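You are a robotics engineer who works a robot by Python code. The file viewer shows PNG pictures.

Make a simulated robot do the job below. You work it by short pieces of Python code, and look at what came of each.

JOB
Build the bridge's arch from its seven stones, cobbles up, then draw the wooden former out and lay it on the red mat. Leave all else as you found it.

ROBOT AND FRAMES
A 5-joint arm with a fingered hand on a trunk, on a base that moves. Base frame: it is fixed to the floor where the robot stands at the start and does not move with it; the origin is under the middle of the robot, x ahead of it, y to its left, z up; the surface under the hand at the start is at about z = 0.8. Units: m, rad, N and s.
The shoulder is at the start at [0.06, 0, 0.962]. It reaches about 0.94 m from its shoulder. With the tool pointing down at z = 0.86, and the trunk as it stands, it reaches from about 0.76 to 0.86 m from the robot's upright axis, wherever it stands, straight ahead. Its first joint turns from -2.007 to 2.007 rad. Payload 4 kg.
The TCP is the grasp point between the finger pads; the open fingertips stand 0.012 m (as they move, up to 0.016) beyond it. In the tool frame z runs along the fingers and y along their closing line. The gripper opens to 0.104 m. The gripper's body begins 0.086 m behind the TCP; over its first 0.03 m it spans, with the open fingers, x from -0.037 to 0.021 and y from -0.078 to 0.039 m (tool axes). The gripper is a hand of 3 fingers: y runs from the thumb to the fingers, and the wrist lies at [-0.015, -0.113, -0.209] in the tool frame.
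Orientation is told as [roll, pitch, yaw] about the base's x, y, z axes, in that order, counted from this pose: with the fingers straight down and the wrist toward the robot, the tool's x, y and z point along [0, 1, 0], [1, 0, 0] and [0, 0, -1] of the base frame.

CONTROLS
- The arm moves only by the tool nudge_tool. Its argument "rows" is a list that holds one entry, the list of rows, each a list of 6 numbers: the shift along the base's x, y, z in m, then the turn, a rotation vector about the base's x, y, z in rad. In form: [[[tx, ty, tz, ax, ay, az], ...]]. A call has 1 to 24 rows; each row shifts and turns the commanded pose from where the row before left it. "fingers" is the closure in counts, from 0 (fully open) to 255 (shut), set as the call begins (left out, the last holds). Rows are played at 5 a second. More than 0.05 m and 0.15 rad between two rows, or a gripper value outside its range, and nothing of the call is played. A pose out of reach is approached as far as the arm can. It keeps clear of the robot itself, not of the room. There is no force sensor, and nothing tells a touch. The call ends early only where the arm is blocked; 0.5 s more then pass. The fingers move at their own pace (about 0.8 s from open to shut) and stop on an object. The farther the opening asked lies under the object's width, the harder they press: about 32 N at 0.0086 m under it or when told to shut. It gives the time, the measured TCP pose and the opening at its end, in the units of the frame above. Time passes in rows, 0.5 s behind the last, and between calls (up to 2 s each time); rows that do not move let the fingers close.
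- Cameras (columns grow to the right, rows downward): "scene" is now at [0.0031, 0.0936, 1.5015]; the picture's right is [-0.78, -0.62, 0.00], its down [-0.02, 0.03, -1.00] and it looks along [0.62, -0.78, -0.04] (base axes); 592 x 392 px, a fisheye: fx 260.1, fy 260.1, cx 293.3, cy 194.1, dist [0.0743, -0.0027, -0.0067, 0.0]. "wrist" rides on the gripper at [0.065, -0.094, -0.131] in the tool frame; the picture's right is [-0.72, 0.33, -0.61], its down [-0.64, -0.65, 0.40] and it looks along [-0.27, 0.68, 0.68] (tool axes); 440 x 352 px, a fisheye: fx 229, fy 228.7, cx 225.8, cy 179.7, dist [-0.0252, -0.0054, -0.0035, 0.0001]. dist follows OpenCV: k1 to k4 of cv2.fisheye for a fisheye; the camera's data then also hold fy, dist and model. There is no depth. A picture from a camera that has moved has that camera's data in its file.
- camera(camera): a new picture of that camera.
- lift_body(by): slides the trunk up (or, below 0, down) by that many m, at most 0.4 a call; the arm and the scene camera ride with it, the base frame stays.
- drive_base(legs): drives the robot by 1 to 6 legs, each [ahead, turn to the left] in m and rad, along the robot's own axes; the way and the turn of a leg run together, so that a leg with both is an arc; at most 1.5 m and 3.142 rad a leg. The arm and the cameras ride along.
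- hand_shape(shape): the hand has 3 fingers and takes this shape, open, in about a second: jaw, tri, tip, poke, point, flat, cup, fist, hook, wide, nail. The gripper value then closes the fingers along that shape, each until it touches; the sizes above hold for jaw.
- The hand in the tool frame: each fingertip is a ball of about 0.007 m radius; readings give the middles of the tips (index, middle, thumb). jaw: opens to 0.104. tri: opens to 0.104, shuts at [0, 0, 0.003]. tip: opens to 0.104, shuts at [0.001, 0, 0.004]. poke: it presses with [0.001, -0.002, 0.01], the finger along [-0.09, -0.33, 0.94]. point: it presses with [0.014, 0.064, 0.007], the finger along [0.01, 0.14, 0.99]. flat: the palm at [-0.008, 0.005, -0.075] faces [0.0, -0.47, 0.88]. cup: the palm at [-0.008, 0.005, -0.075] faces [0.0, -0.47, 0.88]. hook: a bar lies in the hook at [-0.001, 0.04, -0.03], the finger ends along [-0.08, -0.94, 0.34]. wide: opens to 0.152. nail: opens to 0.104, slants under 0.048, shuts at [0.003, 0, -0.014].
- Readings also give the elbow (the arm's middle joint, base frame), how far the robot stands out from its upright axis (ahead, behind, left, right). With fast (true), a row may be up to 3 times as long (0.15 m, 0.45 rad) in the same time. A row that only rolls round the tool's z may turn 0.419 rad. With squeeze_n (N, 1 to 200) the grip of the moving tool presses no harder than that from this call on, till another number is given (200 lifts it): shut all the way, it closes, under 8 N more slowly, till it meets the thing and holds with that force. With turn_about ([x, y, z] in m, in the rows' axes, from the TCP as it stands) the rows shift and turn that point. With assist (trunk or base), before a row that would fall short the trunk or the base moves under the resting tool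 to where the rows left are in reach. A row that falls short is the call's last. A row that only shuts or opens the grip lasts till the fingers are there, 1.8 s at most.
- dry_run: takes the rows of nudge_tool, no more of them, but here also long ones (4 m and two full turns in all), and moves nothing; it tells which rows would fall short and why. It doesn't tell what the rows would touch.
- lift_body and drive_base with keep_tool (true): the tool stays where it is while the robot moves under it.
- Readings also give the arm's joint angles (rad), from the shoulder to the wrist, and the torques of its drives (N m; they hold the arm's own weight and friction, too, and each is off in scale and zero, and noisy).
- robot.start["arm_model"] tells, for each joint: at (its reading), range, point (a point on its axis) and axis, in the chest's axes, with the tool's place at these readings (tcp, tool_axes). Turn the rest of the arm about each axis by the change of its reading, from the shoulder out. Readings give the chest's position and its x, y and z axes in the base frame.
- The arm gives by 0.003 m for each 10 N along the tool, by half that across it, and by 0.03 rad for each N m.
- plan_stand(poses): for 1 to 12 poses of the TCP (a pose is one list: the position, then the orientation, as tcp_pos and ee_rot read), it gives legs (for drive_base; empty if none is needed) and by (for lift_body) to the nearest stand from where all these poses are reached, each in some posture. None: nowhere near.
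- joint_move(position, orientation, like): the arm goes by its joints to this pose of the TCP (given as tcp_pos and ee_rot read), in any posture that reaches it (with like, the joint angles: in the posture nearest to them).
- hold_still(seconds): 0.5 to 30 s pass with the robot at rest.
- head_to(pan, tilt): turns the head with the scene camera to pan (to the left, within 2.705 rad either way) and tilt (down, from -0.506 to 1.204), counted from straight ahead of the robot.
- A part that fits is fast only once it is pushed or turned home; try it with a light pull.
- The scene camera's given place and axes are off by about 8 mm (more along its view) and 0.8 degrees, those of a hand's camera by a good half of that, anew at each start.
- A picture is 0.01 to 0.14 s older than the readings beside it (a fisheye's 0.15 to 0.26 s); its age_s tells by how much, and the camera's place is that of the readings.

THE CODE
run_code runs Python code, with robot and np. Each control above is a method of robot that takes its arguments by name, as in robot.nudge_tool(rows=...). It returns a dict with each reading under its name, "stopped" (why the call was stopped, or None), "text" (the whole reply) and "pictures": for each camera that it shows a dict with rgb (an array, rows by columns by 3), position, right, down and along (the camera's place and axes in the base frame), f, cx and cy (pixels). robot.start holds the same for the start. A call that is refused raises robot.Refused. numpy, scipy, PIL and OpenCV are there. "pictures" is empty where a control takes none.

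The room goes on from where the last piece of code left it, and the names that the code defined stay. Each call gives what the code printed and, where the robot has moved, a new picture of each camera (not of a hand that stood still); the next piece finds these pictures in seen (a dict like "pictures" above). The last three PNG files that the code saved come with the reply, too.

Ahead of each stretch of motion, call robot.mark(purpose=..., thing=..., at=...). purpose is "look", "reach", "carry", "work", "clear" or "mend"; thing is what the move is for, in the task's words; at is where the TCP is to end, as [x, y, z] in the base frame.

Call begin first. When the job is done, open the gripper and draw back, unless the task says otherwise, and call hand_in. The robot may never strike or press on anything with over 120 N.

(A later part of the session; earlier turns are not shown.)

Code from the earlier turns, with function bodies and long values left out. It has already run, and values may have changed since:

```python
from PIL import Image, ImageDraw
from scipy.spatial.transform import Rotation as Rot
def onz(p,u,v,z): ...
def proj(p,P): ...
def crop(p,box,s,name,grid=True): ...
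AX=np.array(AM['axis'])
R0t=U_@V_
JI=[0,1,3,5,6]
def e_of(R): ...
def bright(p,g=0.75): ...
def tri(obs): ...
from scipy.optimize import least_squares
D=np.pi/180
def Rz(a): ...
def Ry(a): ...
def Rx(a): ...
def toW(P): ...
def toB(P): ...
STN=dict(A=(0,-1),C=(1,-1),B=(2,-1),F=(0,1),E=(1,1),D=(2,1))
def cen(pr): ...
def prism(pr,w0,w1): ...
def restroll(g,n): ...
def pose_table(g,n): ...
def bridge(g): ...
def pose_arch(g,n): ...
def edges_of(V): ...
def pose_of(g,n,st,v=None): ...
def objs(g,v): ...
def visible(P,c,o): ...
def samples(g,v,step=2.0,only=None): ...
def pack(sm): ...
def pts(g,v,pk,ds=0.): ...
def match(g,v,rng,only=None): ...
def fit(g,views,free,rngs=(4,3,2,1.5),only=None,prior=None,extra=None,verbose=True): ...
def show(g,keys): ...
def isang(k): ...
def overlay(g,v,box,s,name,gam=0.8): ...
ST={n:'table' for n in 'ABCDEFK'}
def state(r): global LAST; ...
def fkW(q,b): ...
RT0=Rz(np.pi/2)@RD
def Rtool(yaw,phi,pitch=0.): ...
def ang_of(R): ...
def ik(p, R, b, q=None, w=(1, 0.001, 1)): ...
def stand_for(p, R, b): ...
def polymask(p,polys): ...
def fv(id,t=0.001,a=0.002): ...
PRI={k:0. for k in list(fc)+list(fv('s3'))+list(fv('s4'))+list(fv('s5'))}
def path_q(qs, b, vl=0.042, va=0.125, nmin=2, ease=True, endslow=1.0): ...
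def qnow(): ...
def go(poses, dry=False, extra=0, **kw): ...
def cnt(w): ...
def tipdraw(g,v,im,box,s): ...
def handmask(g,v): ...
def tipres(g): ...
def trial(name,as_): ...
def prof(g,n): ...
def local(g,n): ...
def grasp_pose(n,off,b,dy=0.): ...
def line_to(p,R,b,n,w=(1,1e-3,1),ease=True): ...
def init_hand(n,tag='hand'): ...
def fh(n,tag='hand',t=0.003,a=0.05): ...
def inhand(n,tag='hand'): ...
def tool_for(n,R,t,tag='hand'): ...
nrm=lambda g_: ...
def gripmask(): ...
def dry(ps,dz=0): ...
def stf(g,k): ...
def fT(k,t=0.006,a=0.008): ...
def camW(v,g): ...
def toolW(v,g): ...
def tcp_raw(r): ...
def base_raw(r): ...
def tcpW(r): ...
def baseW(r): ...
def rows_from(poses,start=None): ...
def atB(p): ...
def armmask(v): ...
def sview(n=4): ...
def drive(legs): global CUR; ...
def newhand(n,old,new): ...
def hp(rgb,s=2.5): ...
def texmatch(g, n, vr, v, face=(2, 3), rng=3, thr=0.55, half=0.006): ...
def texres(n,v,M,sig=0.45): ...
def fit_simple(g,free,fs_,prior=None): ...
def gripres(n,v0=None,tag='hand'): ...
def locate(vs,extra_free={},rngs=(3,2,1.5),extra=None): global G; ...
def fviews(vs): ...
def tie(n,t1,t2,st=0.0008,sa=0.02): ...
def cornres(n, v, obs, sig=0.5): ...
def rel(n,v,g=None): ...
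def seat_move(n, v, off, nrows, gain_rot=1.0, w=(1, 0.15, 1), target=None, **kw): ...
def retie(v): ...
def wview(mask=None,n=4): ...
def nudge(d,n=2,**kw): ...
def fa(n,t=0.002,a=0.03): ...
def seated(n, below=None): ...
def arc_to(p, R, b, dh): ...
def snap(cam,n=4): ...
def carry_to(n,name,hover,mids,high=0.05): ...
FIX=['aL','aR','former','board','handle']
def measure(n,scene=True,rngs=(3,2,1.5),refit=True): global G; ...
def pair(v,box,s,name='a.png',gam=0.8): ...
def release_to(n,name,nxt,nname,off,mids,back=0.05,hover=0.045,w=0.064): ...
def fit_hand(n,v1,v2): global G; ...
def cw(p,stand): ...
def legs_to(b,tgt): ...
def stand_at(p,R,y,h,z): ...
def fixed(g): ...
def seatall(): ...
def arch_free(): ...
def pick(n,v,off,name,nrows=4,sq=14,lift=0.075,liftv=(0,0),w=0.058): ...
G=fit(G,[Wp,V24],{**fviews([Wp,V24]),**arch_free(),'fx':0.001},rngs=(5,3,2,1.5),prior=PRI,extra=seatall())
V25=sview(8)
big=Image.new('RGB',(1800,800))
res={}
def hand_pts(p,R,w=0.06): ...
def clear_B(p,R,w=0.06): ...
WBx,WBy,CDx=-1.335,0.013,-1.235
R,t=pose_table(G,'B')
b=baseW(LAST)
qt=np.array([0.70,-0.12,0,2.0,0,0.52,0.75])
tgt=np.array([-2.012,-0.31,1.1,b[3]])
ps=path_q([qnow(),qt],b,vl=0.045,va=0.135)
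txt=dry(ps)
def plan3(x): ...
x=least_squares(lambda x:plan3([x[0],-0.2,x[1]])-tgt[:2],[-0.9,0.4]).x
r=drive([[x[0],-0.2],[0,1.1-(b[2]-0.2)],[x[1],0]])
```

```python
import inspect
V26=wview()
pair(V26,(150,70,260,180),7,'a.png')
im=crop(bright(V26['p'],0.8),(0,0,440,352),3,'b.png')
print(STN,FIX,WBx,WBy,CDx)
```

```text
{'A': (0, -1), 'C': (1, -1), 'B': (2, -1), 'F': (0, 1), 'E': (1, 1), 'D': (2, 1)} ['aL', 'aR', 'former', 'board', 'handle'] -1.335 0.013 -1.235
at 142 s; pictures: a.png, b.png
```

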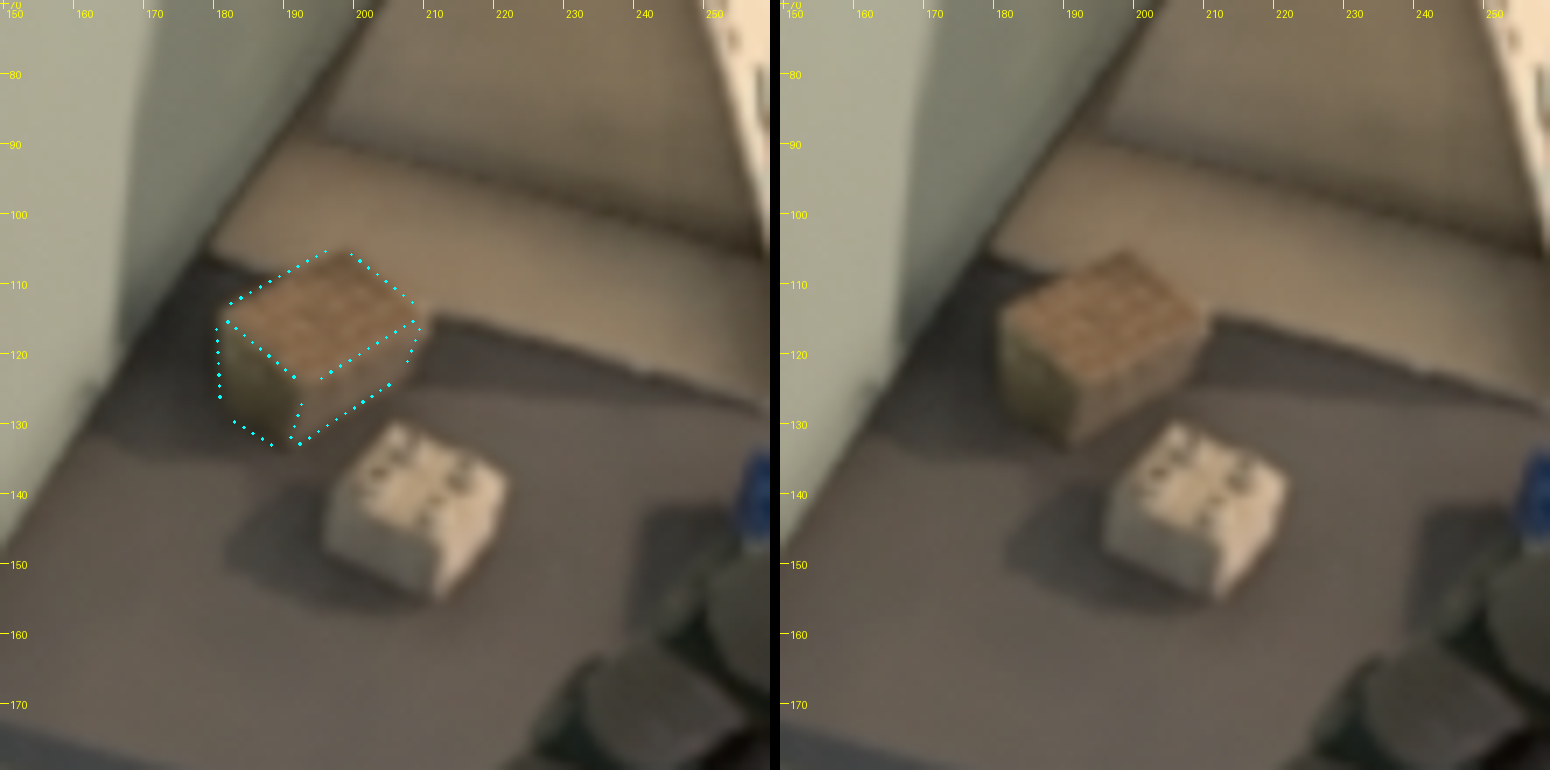

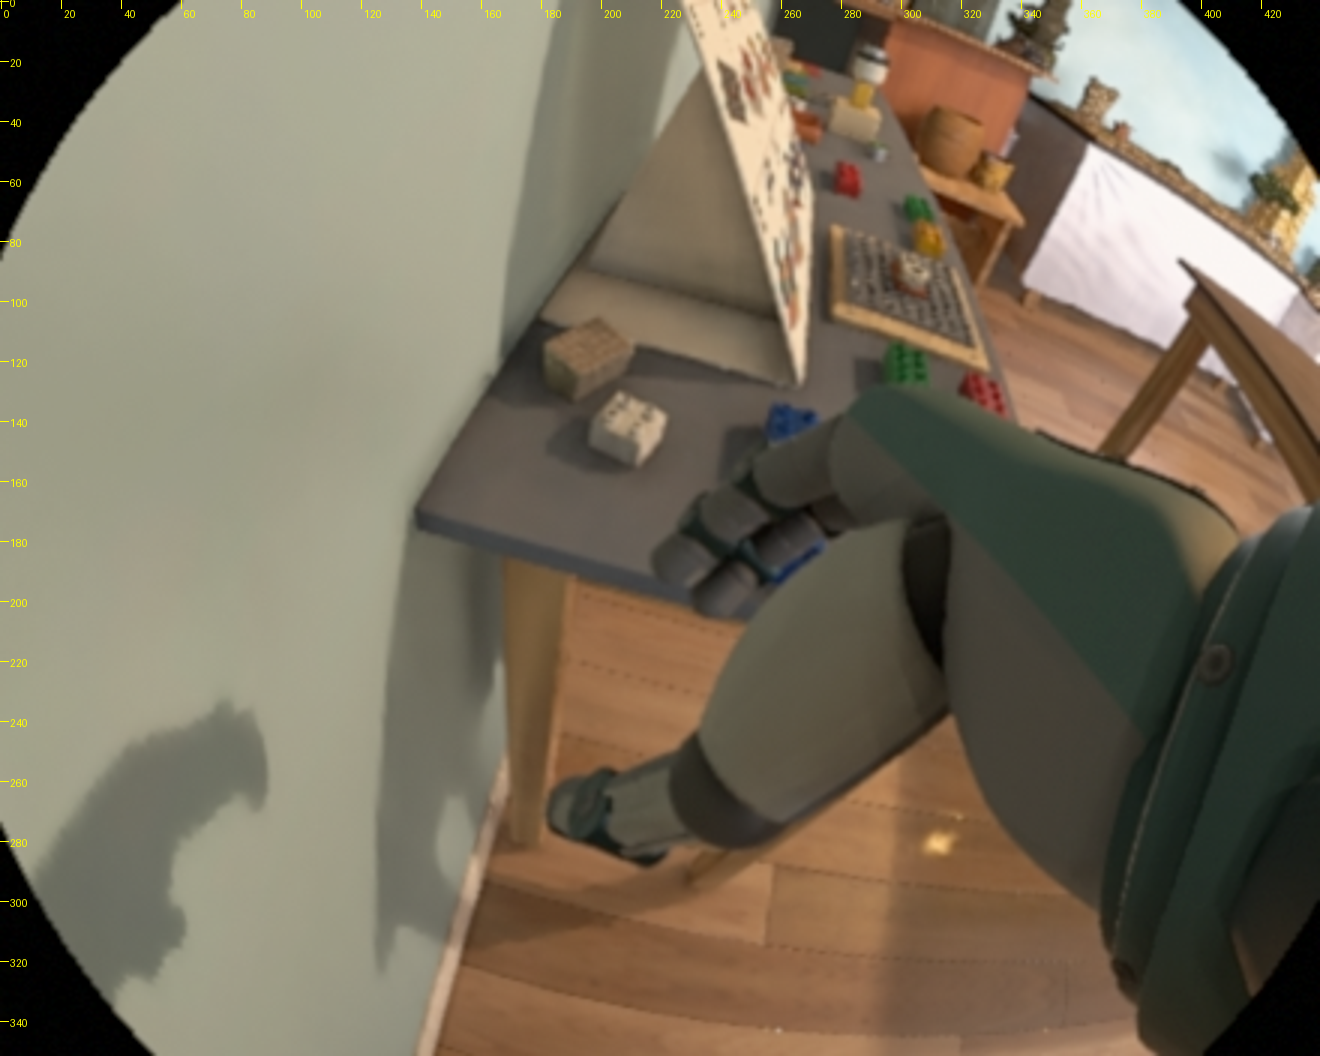

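```python
fr={'Bx':0.01,'By':0.01,'Byaw':0.1}
g1=fit(G,[V26],fr,rngs=(3,2,1.5,1.2),only=['B']); show(g1,fr)
g0=dict(G); g0['Byaw']+=np.pi
g2=fit(g0,[V26],fr,rngs=(3,2,1.5,1.2),only=['B']); show(g2,fr)
big=Image.new('RGB',(1700,840)); box=(170,95,226,150)
big.paste(overlay(g1,V26,box,15,'a.png',0.7),(0,0)); big.paste(overlay(g2,V26,box,15,'a.png',0.7),(850,0)); big.save('a.png')
cam=camW(V26,g1); zt=G['zt']
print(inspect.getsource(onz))
for nm,u,z in [('table corner',(138.7,170),zt),('flap back',(179.5,105.5),zt),('flap mid',(211,114.5),zt),('card foot',(266,128),zt),('white bl',(196,148.5),zt),('white bf',(212.3,155),zt),('white br',(220,144.5),zt),('white tl',(197.3,140),zt+0.019),('white tf',(212.6,147),zt+0.019),('white tr',(221.5,138),zt+0.019),('white tb',(205.5,130),zt+0.019),('tab back',(160,131),zt)]:
    print(nm,onz(cam,u,z).round(4))
for P in [(-1.235,0.051,1.064),(-1.235,-0.089,0.797),(-1.235,-0.02,0.93)]: print(P,proj(cam,np.array(P)))
```

```text
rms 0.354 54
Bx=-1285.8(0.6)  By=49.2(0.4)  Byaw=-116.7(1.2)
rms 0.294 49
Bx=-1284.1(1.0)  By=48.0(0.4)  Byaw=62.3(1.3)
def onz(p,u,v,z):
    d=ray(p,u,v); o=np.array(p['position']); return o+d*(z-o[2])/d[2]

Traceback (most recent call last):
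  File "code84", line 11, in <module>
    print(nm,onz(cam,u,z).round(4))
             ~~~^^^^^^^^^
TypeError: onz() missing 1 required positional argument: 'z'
at 142 s; pictures: a.png
```

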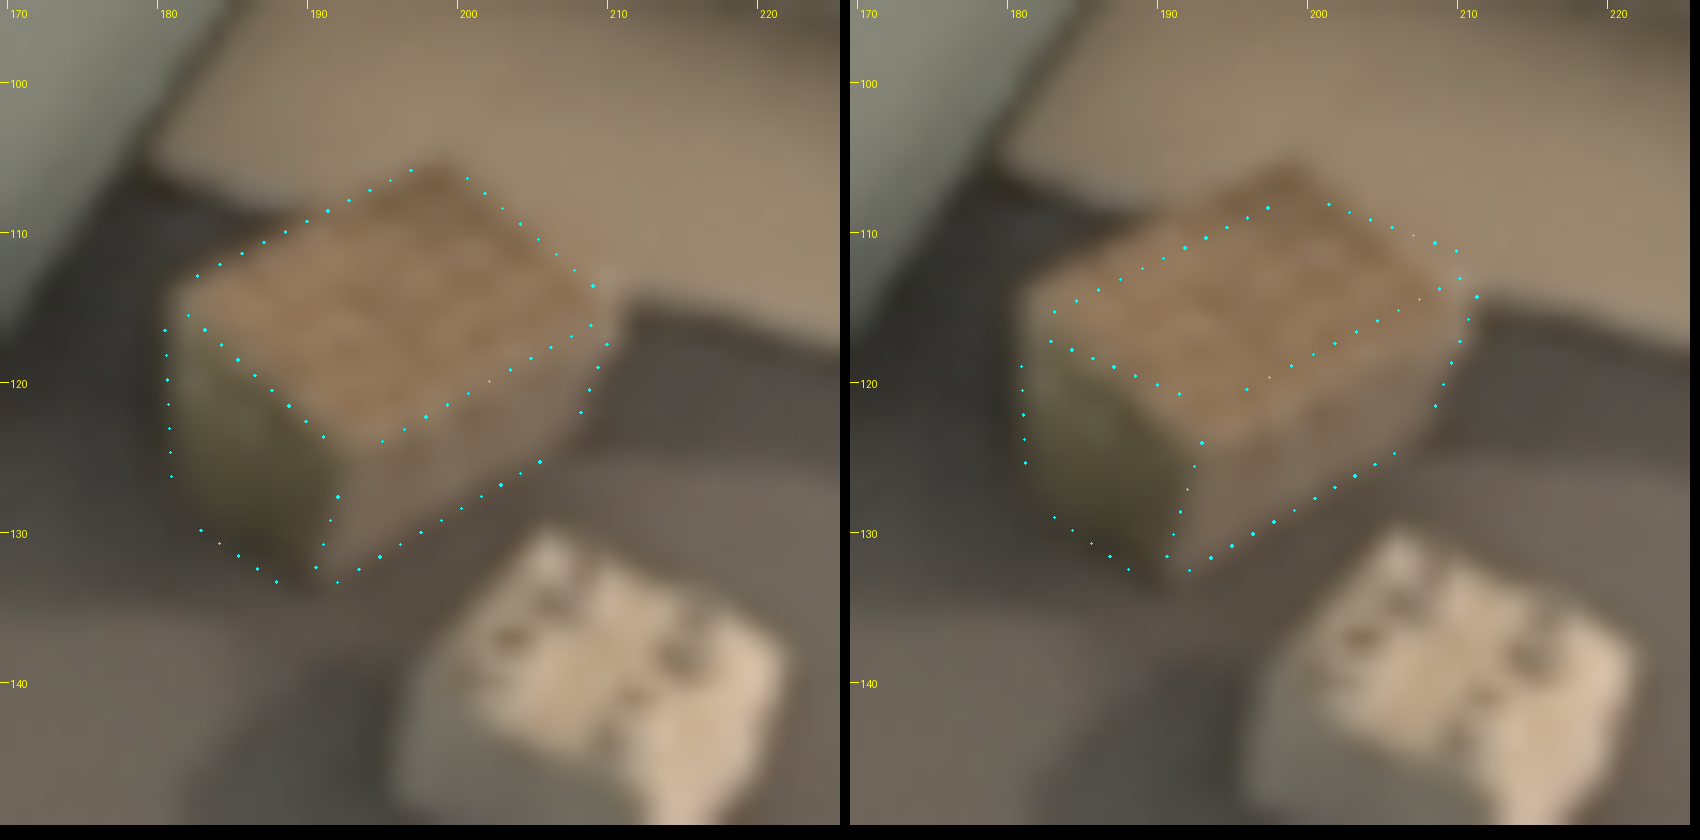

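```python
G=g1
for nm,u,z in [('table corner',(138.7,170),zt),('flap back',(179.5,105.5),zt),('flap mid',(211,114.5),zt),('card foot',(266,128),zt),('white bl',(196,148.5),zt),('white bf',(212.3,155),zt),('white br',(220,144.5),zt),('white tl',(197.3,140),zt+0.019),('white tf',(212.6,147),zt+0.019),('white tr',(221.5,138),zt+0.019),('white tb',(205.5,130),zt+0.023),('tab back',(160,131),zt)]:
    print(nm,onz(cam,*u,z).round(4))
for P in [(-1.235,0.051,1.064),(-1.235,-0.089,0.797),(-1.235,-0.02,0.93)]: print(P,proj(cam,np.array(P)))
b=baseW(LAST); print(b)
R,t=pose_table(G,'B'); print('B verts',((local(G,'B')@R.T+t)*1000).round(1), t)
for dy in (0,2,4,6):
  for phi in (-40,):
    p=t.copy(); p[2]=zt+0.021
    q,e,rv=ik(p,Rtool(G['Byaw']+dy*D,phi*D),b); P,Q=fkW(q,b)
    print(dy,q[JI].round(2),e,(rv/D).round(1),(ang_of(Q)/D).round(1),clear_B(P,Q))
```

```text
table corner [-1.4256  0.1005  0.7965]
flap back [-1.2276  0.1006  0.7965]
flap mid [-1.2324  0.0281  0.7965]
card foot [-1.2244 -0.0924  0.7965]
white bl [-1.3457  0.0281  0.7965]
white bf [-1.3507 -0.0027  0.7965]
white br [-1.3187 -0.0097  0.7965]
white tl [-1.3447  0.0283  0.8155]
white tf [-1.3516e+00 -3.0000e-04  8.1550e-01]
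white tr [-1.3227 -0.0097  0.8155]
white tb [-1.3176  0.0214  0.8195]
tab back [-1.3247  0.1049  0.7965]
(-1.235, 0.051, 1.064) [225.5269787  -13.47851467]
(-1.235, -0.089, 0.797) [264.32771595 130.1616532 ]
(-1.235, -0.02, 0.93) [249.01648624  63.87676443]
[-2.00855912 -0.3126314   1.11985286  0.8364    ]
B verts [[-1303.2    70.3   796.5]
 [-1313.8    49.3   796.5]
 [-1315.6    45.7   821.2]
 [-1301.     74.8   828. ]
 [-1258.4    47.8   796.5]
 [-1269.     26.7   796.5]
 [-1270.8    23.2   821.2]
 [-1256.1    52.3   828. ]] [-1.28578075  0.04920891  0.81136353]
0 [ 0.75  0.64  1.51 -0.12  1.18] 1.1936902646638905e-09 [ 0.  15.8 -0. ] [-116.7  -55.8   -0. ] {'wall': (29, 'thumb'), 'table': (3, 'middle'), 'white': (8, 'thumb2'), 'card': (37, 'knuckle'), 'blue': (31, 'wrist')}
2 [0.75 0.64 1.45 0.01 1.11] 6.442252124677361e-10 [ 0.  10.5 -0. ] [-114.7  -50.5   -0. ] {'wall': (30, 'thumb'), 'table': (3, 'middle'), 'white': (10, 'thumb2'), 'card': (35, 'knuckle'), 'blue': (39, 'wrist')}
4 [0.75 0.65 1.4  0.11 1.04] 3.1593862958198303e-10 [ 0.  6. -0.] [-112.7  -46.    -0. ] {'wall': (32, 'thumb'), 'table': (3, 'middle'), 'white': (12, 'thumb'), 'card': (33, 'knuckle'), 'blue': (46, 'wrist')}
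6 [0.75 0.66 1.35 0.19 0.98] 1.0070978666422691e-10 [ 0.   2.2 -0. ] [-110.7  -42.2   -0. ] {'wall': (33, 'thumb'), 'table': (4, 'middle'), 'white': (13, 'thumb'), 'card': (32, 'knuckle'), 'blue': (51, 'wrist')}
at 142 s; pictures: none, as the robot has not moved
```

```python
WBx,WBy,CDx=-1.334,0.009,-1.23
G['Byaw']=-116*D
R,t=pose_table(G,'B'); pg=t.copy(); pg[2]=zt+0.0215
qg,e,rv=ik(pg,Rtool(G['Byaw']+5*D,-42*D),b); Pg,Rg=fkW(qg,b); print(qg[JI].round(2),ang_of(Rg)/D)
q0=qnow()
qh,_,_=ik(Pg+[-0.006,0,0.040],Rg,b,qg)
qh2,_,_=ik(Pg+[-0.030,-0.006,0.075],Rg,b,qg)
f_=0.62; qm=q0*(1-f_)+qh2*f_; qm,_,_=ik(np.array([-1.40,0.015,0.915]),fkW(qm,b)[1],b,qm,w=(1,1,1))
ps=path_q([q0,qm,qh2,qh],b,vl=0.036,va=0.11)
for P,Q in ps+[(Pg,Rg)]: print((P*1000).round(0),(ang_of(Q)/D).round(0),clear_B(P,Q,0.065))
print(dry(ps+[(Pg,Rg)]))
```

```text
[0.75 0.66 1.36 0.18 0.99] [-1.10999999e+02 -4.27307257e+01 -8.95789740e-07]
[-1644.   -45.   838.] [-61.  -1.   1.] {'wall': (107, 'knuckle'), 'table': (1000, 'index'), 'white': (239, 'knuckle'), 'card': (353, 'knuckle'), 'blue': (190, 'knuckle')}
[-1616.   -36.   854.] [-64.  -3.   2.] {'wall': (101, 'knuckle'), 'table': (1000, 'index'), 'white': (218, 'knuckle'), 'card': (325, 'knuckle'), 'blue': (168, 'middle')}
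[-1587.   -27.   870.] [-67.  -4.   4.] {'wall': (97, 'knuckle'), 'table': (1000, 'index'), 'white': (193, 'middle'), 'card': (296, 'knuckle'), 'blue': (147, 'middle')}
[-1558.   -20.   885.] [-70.  -6.   5.] {'wall': (92, 'cam'), 'table': (1000, 'index'), 'white': (169, 'middle'), 'card': (267, 'knuckle'), 'blue': (129, 'middle')}
[-1528.   -13.   899.] [-73.  -9.   6.] {'wall': (84, 'cam'), 'table': (1000, 'index'), 'white': (148, 'middle'), 'card': (237, 'knuckle'), 'blue': (117, 'middle')}
[-1497.    -6.   911.] [-77. -12.   7.] {'wall': (77, 'cam'), 'table': (1000, 'index'), 'white': (129, 'middle'), 'card': (206, 'knuckle'), 'blue': (111, 'middle')}
[-1465.     0.   919.] [-81. -15.   8.] {'wall': (70, 'cam'), 'table': (114, 'middle'), 'white': (113, 'middle'), 'card': (174, 'knuckle'), 'blue': (110, 'middle')}
[-1435.     7.   922.] [-85. -19.   8.] {'wall': (64, 'cam'), 'table': (116, 'middle'), 'white': (100, 'middle'), 'card': (144, 'knuckle'), 'blue': (112, 'middle')}
[-1409.    13.   918.] [-90. -23.   6.] {'wall': (59, 'cam'), 'table': (111, 'middle'), 'white': (88, 'middle'), 'card': (118, 'knuckle'), 'blue': (110, 'middle')}
[-1389.    19.   911.] [-95. -27.   4.] {'wall': (55, 'cam'), 'table': (101, 'thumb'), 'white': (78, 'middle'), 'card': (98, 'knuckle'), 'blue': (106, 'middle')}
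[-1372.    25.   909.] [-100.  -31.    3.] {'wall': (53, 'cam'), 'table': (98, 'middle'), 'white': (74, 'middle'), 'card': (84, 'knuckle'), 'blue': (105, 'middle')}
[-1356.    31.   908.] [-104.  -36.    2.] {'wall': (52, 'cam'), 'table': (96, 'middle'), 'white': (72, 'middle'), 'card': (70, 'knuckle'), 'blue': (107, 'middle')}
[-1338.    37.   906.] [-108.  -40.    1.] {'wall': (46, 'thumb'), 'table': (92, 'middle'), 'white': (69, 'middle'), 'card': (55, 'knuckle'), 'blue': (107, 'middle')}
[-1313.    44.   890.] [-111.  -44.    0.] {'wall': (37, 'thumb'), 'table': (76, 'middle'), 'white': (63, 'middle'), 'card': (34, 'knuckle'), 'blue': (98, 'middle')}
[-1298.    48.   868.] [-111.  -43.    0.] {'wall': (33, 'thumb'), 'table': (54, 'middle'), 'white': (51, 'thumb'), 'card': (26, 'knuckle'), 'blue': (85, 'knuckle')}
[-1292.    49.   858.] [-111.  -43.   -0.] {'wall': (32, 'thumb'), 'table': (44, 'middle'), 'white': (45, 'thumb'), 'card': (25, 'knuckle'), 'blue': (79, 'knuckle')}
[-1286.    49.   818.] [-111.  -43.   -0.] {'wall': (32, 'thumb'), 'table': (4, 'middle'), 'white': (16, 'thumb'), 'card': (34, 'knuckle'), 'blue': (51, 'knuckle')}
every row is in reach
at 142 s; pictures: scene, wrist
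```

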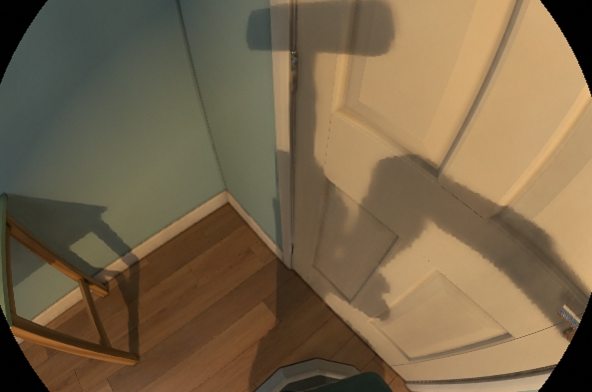

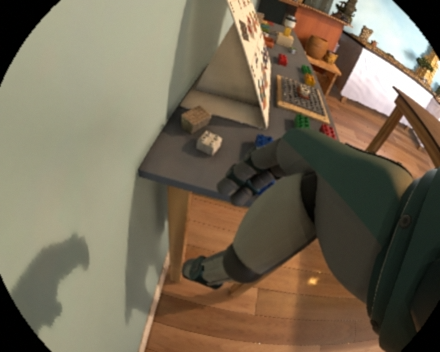

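```python
print(tcpW(LAST)[0],ang_of(tcpW(LAST)[1])/D); print(fkW(qnow(),b)[0],ang_of(fkW(qnow(),b)[1])/D,qnow()); print(toolW(V26,G)[1]); print(LAST['text'])
```

```text
[-1.54760136 -0.031335    0.9198    ] [-101.02867014  -27.29159318   -3.2884813 ]
[-1.65856701 -0.05012175  0.8281    ] [-5.99753653e+01 -3.45862682e-01 -6.60923156e-03] [ 0.709 -0.126  0.     2.009  0.     0.518  0.747]
[-1.54744115 -0.03133532  0.92010354]
clock: 142.0
tcp_pos: [0.8964, 0.593, 0.9198]
ee_rot: [0.477, 0.051, -2.003]
opening: 0.0647
shape: jaw
fingertips: [[0.0054, 0.0404, 0.0038], [-0.0115, 0.0393, 0.0038], [0.0006, -0.0397, 0.0034]]
joint angles: [0.709, -0.126, 0.0, 2.009, 0.0, 0.518, 0.747]
joint torques: [-0.4, -9.15, -0.49, -7.36, 0.04, -0.63, 0.03]
elbow: [0.7914, 1.0806, 1.1766]
trunk travel left (down, up): [-0.35, 0.64]
robot x, y, heading: [0.7484, 1.1118, -0.717]
stands out: [0.484, 0.286, 0.326, 0.369]
chest position: [0.7462, 1.1117, 0.8364]
chest axes: [[0.7529, -0.6582, 0.0002], [0.6582, 0.7529, -0.0001], [-0.0001, 0.0002, 1.0]]
head pan, tilt: [1.3, 0.902]
at 142 s; pictures: none, as the robot has not moved
```

```python
print(robot.start['arm_model'])
import dis
def gl(f,seen_=None):
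    out=set()
    def walk(c):
        for i in dis.get_instructions(c):
            if i.opname in('LOAD_GLOBAL','LOAD_NAME'): out.add(i.argval)
        for k in c.co_consts:
            if hasattr(k,'co_code'): walk(k)
    walk(f.__code__); return out
import types
used={}
for k,v in list(globals().items()):
    if isinstance(v,types.FunctionType) and v.__code__.co_filename.startswith('code'):
        for nm in gl(v):
            if nm in globals() and not callable(globals()[nm]) and not isinstance(globals()[nm],types.ModuleType): used.setdefault(nm,[]).append(k)
for k,v in used.items(): print(k,v[:6])
```

```text
{'at': [0.58783, -0.28222, 0.0, 2.34799, 0.0, 0.43005, 0.00995], 'range': [[-1.95477, 1.95477], [-0.31416, 2.70526], [0.0, 0.0], [0.03491, 2.56563], [0.0, 0.0], [-2.00713, 2.00713], [-3.00197, 3.00197]], 'point': [[0.06, 0.0, -0.0999], [0.06, -0.0001, 0.0001], [0.0364, 0.0157, 0.0978], [0.0112, 0.0324, 0.3364], [0.1091, -0.0328, 0.3154], [0.2857, -0.1505, 0.2008], [0.3207, -0.1738, 0.1449]], 'axis': [[0.0, 0.0001, -1.0], [0.5546, 0.8321, 0.0], [0.0, 0.0, 0.0], [0.5546, 0.8321, 0.0], [0.0, 0.0, 0.0], [0.5546, 0.8321, 0.0], [0.5007, -0.3337, -0.7987]], 'slides': [False, False, False, False, False, False, False], 'tcp': [0.3888, -0.2006, -0.0083], 'tool_axes': [[0.5612, 0.8277, 0.006], [0.8277, -0.5612, -0.0001], [0.0033, 0.0051, -1.0]]}
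nv ['nt', 'ortho']
tv ['nt', 'ortho']
P0t ['fk_chest']
q0 ['fk_chest']
JI ['fk_chest', 'ik', 'go', 'carry_to']
AX ['fk_chest', 'stand_for']
R0t ['fk_chest', 'stand_for']
PT ['fk_chest']
RD ['R_of', 'e_of', 'pose_of']
robot ['snap', 'go', 'dry', 'drive', '_snap', 'pick']
RW ['toW', 'toB', 'camW', 'rows_from', 'tcp_raw', 'retie']
OW ['toW', 'toB']
STN ['restroll', '_prof']
D ['show', 'go', 'trial', 'rel', 'seat_move', 'carry_to']
G ['baseW', 'tcpW', 'rows_from', 'wview', 'trial', 'grasp_pose']
CUR ['baseW', 'tcpW', 'rows_from', 'atB', 'armmask', 'sview']
RT0 ['Rtool', 'ang_of', 'init_hand', 'inhand', 'pick']
RNG ['ik']
LAST ['rows_from', 'qnow', 'go', 'grasp_pose', 'init_hand', 'armmask']
HP ['handmask']
TIPOBS ['tipres']
V4 ['trial']
V3 ['trial']
Va ['trial']
V5 ['trial']
PRI ['fviews', 'drive', 'locate', 'fa', 'measure', 'fit_hand']
ST ['init_hand', 'sview', 'newhand', '_wview', 'pick', 'carry_to']
HG ['gripmask']
SC ['stf', 'drive']
WA ['base_raw']
NV ['sview', '_wview']
CMp ['retie']
CMR ['retie']
GM ['_wview']
FIX ['measure']
WBx ['clear_B']
WBy ['clear_B']
CDx ['clear_B']
b ['plan3']
at 142 s; pictures: none, as the robot has not moved
```

```python
q0=np.array(robot.start['arm_model']['at'],float)
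b=baseW(LAST)
print(tcpW(LAST)[0],ang_of(tcpW(LAST)[1])/D); print(fkW(qnow(),b)[0],ang_of(fkW(qnow(),b)[1])/D)
R,t=pose_table(G,'B'); pg=t.copy(); pg[2]=zt+0.0215
for dy in (0,2,4,6):
    q,e,rv=ik(pg,Rtool(G['Byaw']+dy*D,-40*D),b); P,Q=fkW(q,b)
    print(dy,q[JI].round(2),round(e,5),(ang_of(Q)/D).round(1),clear_B(P,Q))
qg,e,rv=ik(pg,Rtool(G['Byaw']+5*D,-42*D),b); Pg,Rg=fkW(qg,b); print(qg[JI].round(2),ang_of(Rg)/D)
qs_=qnow()
qh,_,_=ik(Pg+[-0.006,0,0.040],Rg,b,qg)
qh2,_,_=ik(Pg+[-0.035,-0.006,0.075],Rg,b,qg)
f_=0.55; qm=qs_*(1-f_)+qh2*f_; qm,_,_=ik(np.array([-1.42,0.008,0.92]),fkW(qm,b)[1],b,qm,w=(1,1,1))
ps=path_q([qs_,qm,qh2,qh],b,vl=0.036,va=0.11)
for P,Q in ps+[(Pg,Rg)]: print((P*1000).round(0),(ang_of(Q)/D).round(0),clear_B(P,Q,0.065))
print(dry(ps+[(Pg,Rg)]))
```

```text
[-1.54760136 -0.031335    0.9198    ] [-101.02867014  -27.29159318   -3.2884813 ]
[-1.54648542 -0.03059939  0.92017516] [-100.81684987  -27.28426443   -3.15328718]
0 [ 0.75  0.64  1.49 -0.07  1.16] 0.0 [-116.   -53.8   -0. ] {'wall': (29, 'thumb'), 'table': (3, 'middle'), 'white': (11, 'thumb2'), 'card': (39, 'knuckle'), 'blue': (34, 'wrist')}
2 [0.75 0.65 1.43 0.04 1.09] 0.0 [-114.   -48.8   -0. ] {'wall': (31, 'thumb'), 'table': (4, 'middle'), 'white': (13, 'thumb2'), 'card': (38, 'knuckle'), 'blue': (42, 'wrist')}
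4 [0.75 0.66 1.38 0.14 1.02] 0.0 [-112.   -44.6   -0. ] {'wall': (32, 'thumb'), 'table': (4, 'middle'), 'white': (15, 'thumb2'), 'card': (36, 'knuckle'), 'blue': (48, 'wrist')}
6 [0.75 0.67 1.33 0.22 0.96] 0.0 [-110.  -41.   -0.] {'wall': (33, 'thumb'), 'table': (4, 'middle'), 'white': (17, 'thumb2'), 'card': (35, 'knuckle'), 'blue': (54, 'wrist')}
[0.75 0.66 1.36 0.18 0.99] [-1.10999999e+02 -4.27307257e+01 -8.95789740e-07]
[-1529.   -25.   922.] [-102.  -28.   -3.] {'wall': (100, 'cam'), 'table': (1000, 'index'), 'white': (163, 'index'), 'card': (240, 'knuckle'), 'blue': (120, 'middle')}
[-1497.   -16.   924.] [-103.  -31.   -2.] {'wall': (93, 'cam'), 'table': (1000, 'index'), 'white': (138, 'middle'), 'card': (210, 'knuckle'), 'blue': (106, 'middle')}
[-1465.    -7.   924.] [-105.  -33.   -1.] {'wall': (85, 'cam'), 'table': (110, 'middle'), 'white': (115, 'middle'), 'card': (179, 'knuckle'), 'blue': (99, 'middle')}
[-1434.     3.   922.] [-106.  -35.   -1.] {'wall': (78, 'cam'), 'table': (108, 'middle'), 'white': (95, 'middle'), 'card': (149, 'knuckle'), 'blue': (99, 'middle')}
[-1403.    14.   918.] [-107.  -37.   -1.] {'wall': (69, 'thumb'), 'table': (104, 'middle'), 'white': (81, 'middle'), 'card': (118, 'knuckle'), 'blue': (102, 'middle')}
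[-1372.    26.   914.] [-109.  -40.   -0.] {'wall': (57, 'thumb'), 'table': (100, 'middle'), 'white': (76, 'middle'), 'card': (88, 'knuckle'), 'blue': (105, 'middle')}
[-1342.    37.   906.] [-111.  -43.   -0.] {'wall': (45, 'thumb'), 'table': (92, 'middle'), 'white': (68, 'middle'), 'card': (60, 'knuckle'), 'blue': (106, 'middle')}
[-1315.    45.   888.] [-111.  -44.    0.] {'wall': (36, 'thumb'), 'table': (74, 'middle'), 'white': (60, 'middle'), 'card': (36, 'knuckle'), 'blue': (97, 'middle')}
[-1298.    48.   868.] [-111.  -43.    0.] {'wall': (33, 'thumb'), 'table': (54, 'middle'), 'white': (51, 'thumb'), 'card': (27, 'knuckle'), 'blue': (84, 'knuckle')}
[-1292.    49.   858.] [-111.  -43.   -0.] {'wall': (32, 'thumb'), 'table': (44, 'middle'), 'white': (45, 'thumb'), 'card': (25, 'knuckle'), 'blue': (79, 'knuckle')}
[-1286.    49.   818.] [-111.  -43.   -0.] {'wall': (32, 'thumb'), 'table': (4, 'middle'), 'white': (16, 'thumb'), 'card': (34, 'knuckle'), 'blue': (51, 'knuckle')}
every row is in reach
at 142 s; pictures: scene, wrist
```

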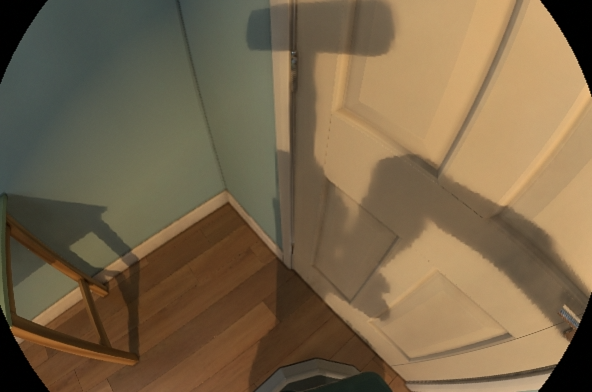

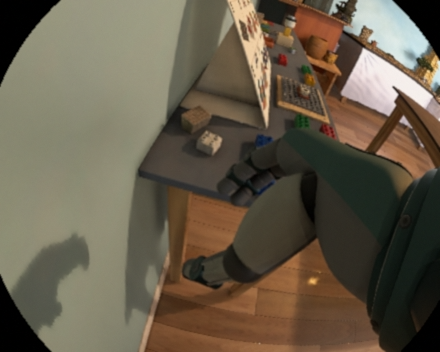

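```python
robot.mark(purpose="reach", thing="left third arch stone", at=atB(Pg))
go(ps)
V27=wview()
fr={'Bx':0.004,'By':0.004,'Byaw':0.05}
g1=fit(G,[V27],fr,rngs=(5,3,2,1.5),only=['B']); show(g1,fr)
overlay(g1,V27,(130,150,260,300),8,'a.png',0.7)
```

```text
n=10 max 0.033 0.060 tcp [-1291.9    51.    858.2] ang [-110.8  -43.1    0.2] err [-0.2  1.8  0.2] [ 0.  -0.1  0.1] open 0.0647 q [0.747 0.607 1.335 0.25  0.998] chest 0.8364
rms 0.361 33
Bx=-1284.4(0.4)  By=49.3(0.2)  Byaw=-116.3(0.7)
at 145 s; pictures: scene, wrist, a.png
```

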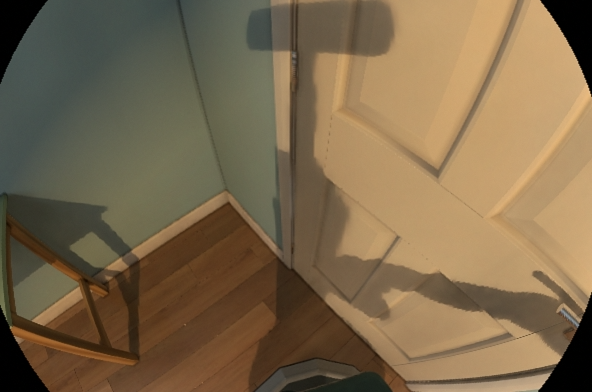

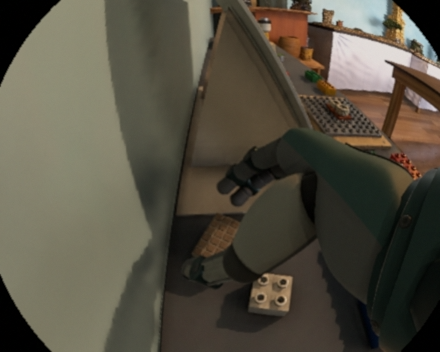

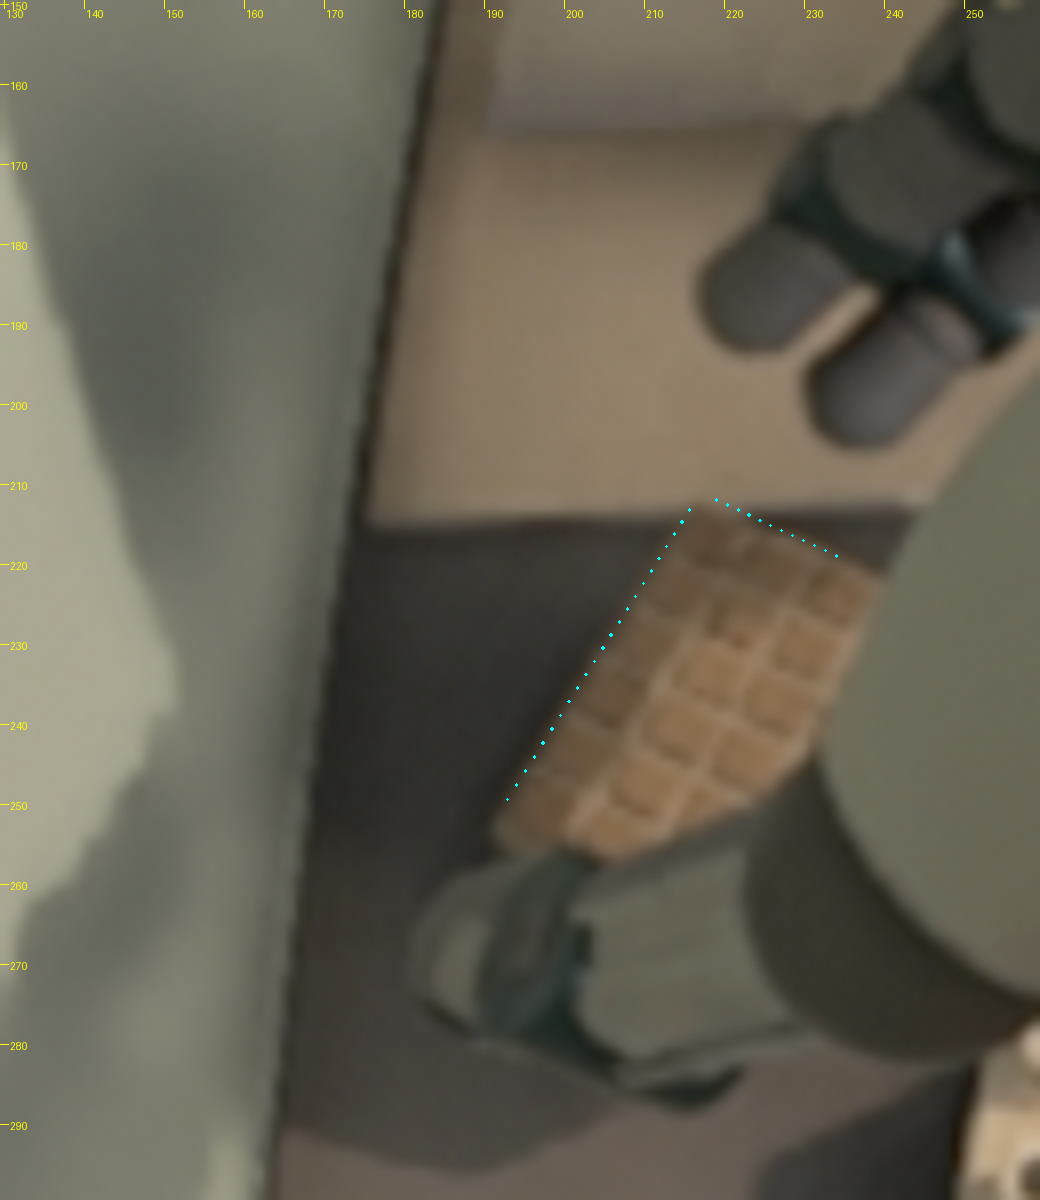

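```python
G=fit(g1,[V26,V27],{**fr,**fviews([V26,V27])},rngs=(2,1.5),only=['B'],prior=PRI); show(G,{**fr,**fv(V27['id'])})
b=baseW(LAST)
R,t=pose_table(G,'B'); pg=t.copy(); pg[2]=zt+0.0215
qg,e,rv=ik(pg,Rtool(G['Byaw']+5*D,-42*D),b,qnow()); Pg,Rg=fkW(qg,b)
Rt,pt=toolW(V27,G); p0,R0=tcpW(LAST); print('move',(Pg-pt)*1000,ang_of(Rg)/D, (p0-pt)*1000)
robot.mark(purpose="reach", thing="left third arch stone", at=atB(Pg))
go(line_to(p0+(Pg-pt),Rg,b,4),fingers=cnt(0.060))
V28=wview()
overlay(G,V28,(150,150,270,300),8,'a.png',0.7)
```

```text
rms 0.35 96
Bx=-1284.6(1.2)  By=49.3(0.9)  Byaw=-116.5(0.6)  w70_0=-0.1(0.9)  w70_1=0.1(0.8)  w70_2=-0.1(0.9)  w70_3=0.0(0.1)  w70_4=0.0(0.1)  w70_5=-0.0(0.1)
move [  7.76995617  -1.67420052 -40.47614717] [-1.11485079e+02 -4.35857619e+01 -2.00289515e-06] [ 0.42435406 -0.0023551  -0.30499043]
n=4 max 0.013 0.004 tcp [-1285.1    49.1   818.6] ang [-111.1  -43.1    0.2] err [-0.9 -0.2  0.9] [-0.4  0.   0.3] open 0.0591 q [0.754 0.665 1.354 0.173 0.998] chest 0.8365
at 146 s; pictures: scene, wrist, a.png
```

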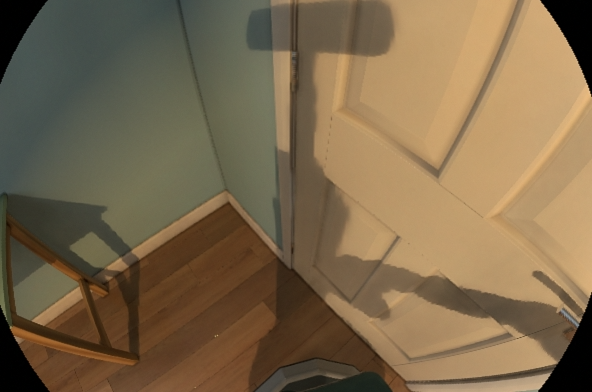

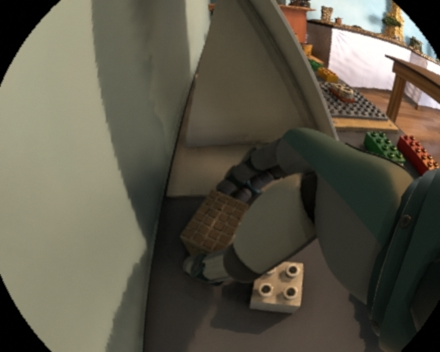

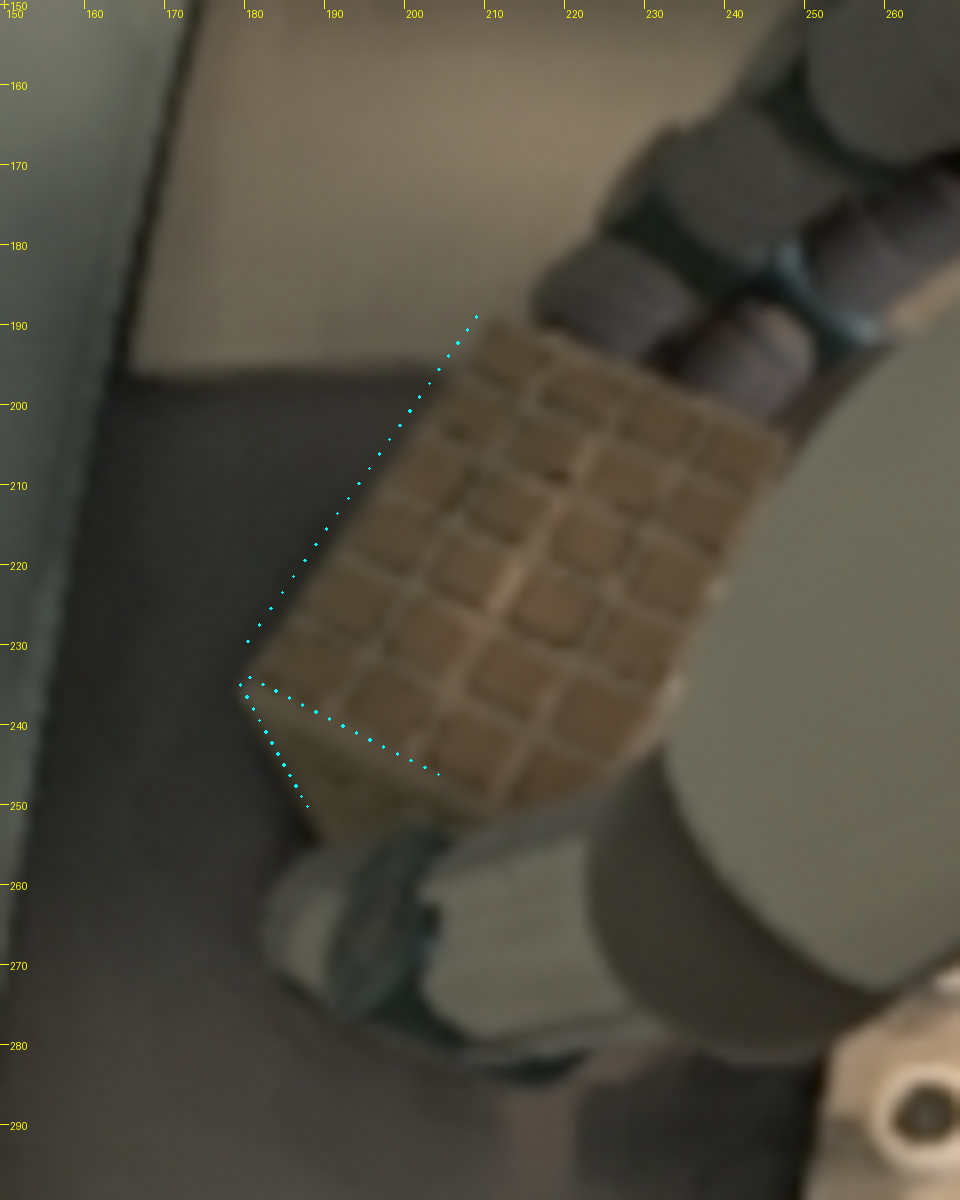

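```python
r=state(robot.nudge_tool(rows=[[[0.]*6]*2],fingers=255,squeeze_n=14)); print('open',r['opening'],r['fingertips'])
V29=wview('grip'); n='B'
R,t=pose_table(G,n); R=Rz(4*D)@R; Rt,pt=toolW(V29,G); d=np.r_[Rt.T@(t-pt),Rot.from_matrix((Rt@RT0.T).T@R).as_rotvec()]
for i in range(6): G[n+'hand%d'%i]=d[i]
ST[n]='hand'; V29['state'][n]='hand'; show(G,fh(n))
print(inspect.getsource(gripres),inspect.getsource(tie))
G=fit(G,[V29],fh(n,t=0.002,a=0.04),rngs=(3,2,1.5),only=['B'],extra=gripres(n,V29)); show(G,fh(n))
pair(V29,(160,165,260,285),8,'a.png',0.7)
```

```text
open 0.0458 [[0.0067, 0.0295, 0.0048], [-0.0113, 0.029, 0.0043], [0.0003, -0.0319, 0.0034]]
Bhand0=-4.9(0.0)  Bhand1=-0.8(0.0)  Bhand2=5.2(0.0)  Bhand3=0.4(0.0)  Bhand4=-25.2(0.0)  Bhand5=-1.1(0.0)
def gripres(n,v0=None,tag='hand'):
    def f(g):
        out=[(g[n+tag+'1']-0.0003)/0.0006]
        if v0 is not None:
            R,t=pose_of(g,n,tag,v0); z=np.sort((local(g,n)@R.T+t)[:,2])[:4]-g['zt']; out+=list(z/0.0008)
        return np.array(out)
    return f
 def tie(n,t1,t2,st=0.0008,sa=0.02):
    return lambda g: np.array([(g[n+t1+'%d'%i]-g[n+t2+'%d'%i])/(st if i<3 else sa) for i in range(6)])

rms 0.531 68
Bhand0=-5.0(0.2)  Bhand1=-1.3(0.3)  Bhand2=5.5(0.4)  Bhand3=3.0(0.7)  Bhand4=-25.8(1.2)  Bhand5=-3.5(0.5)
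at 148 s; pictures: scene, wrist, a.png
```

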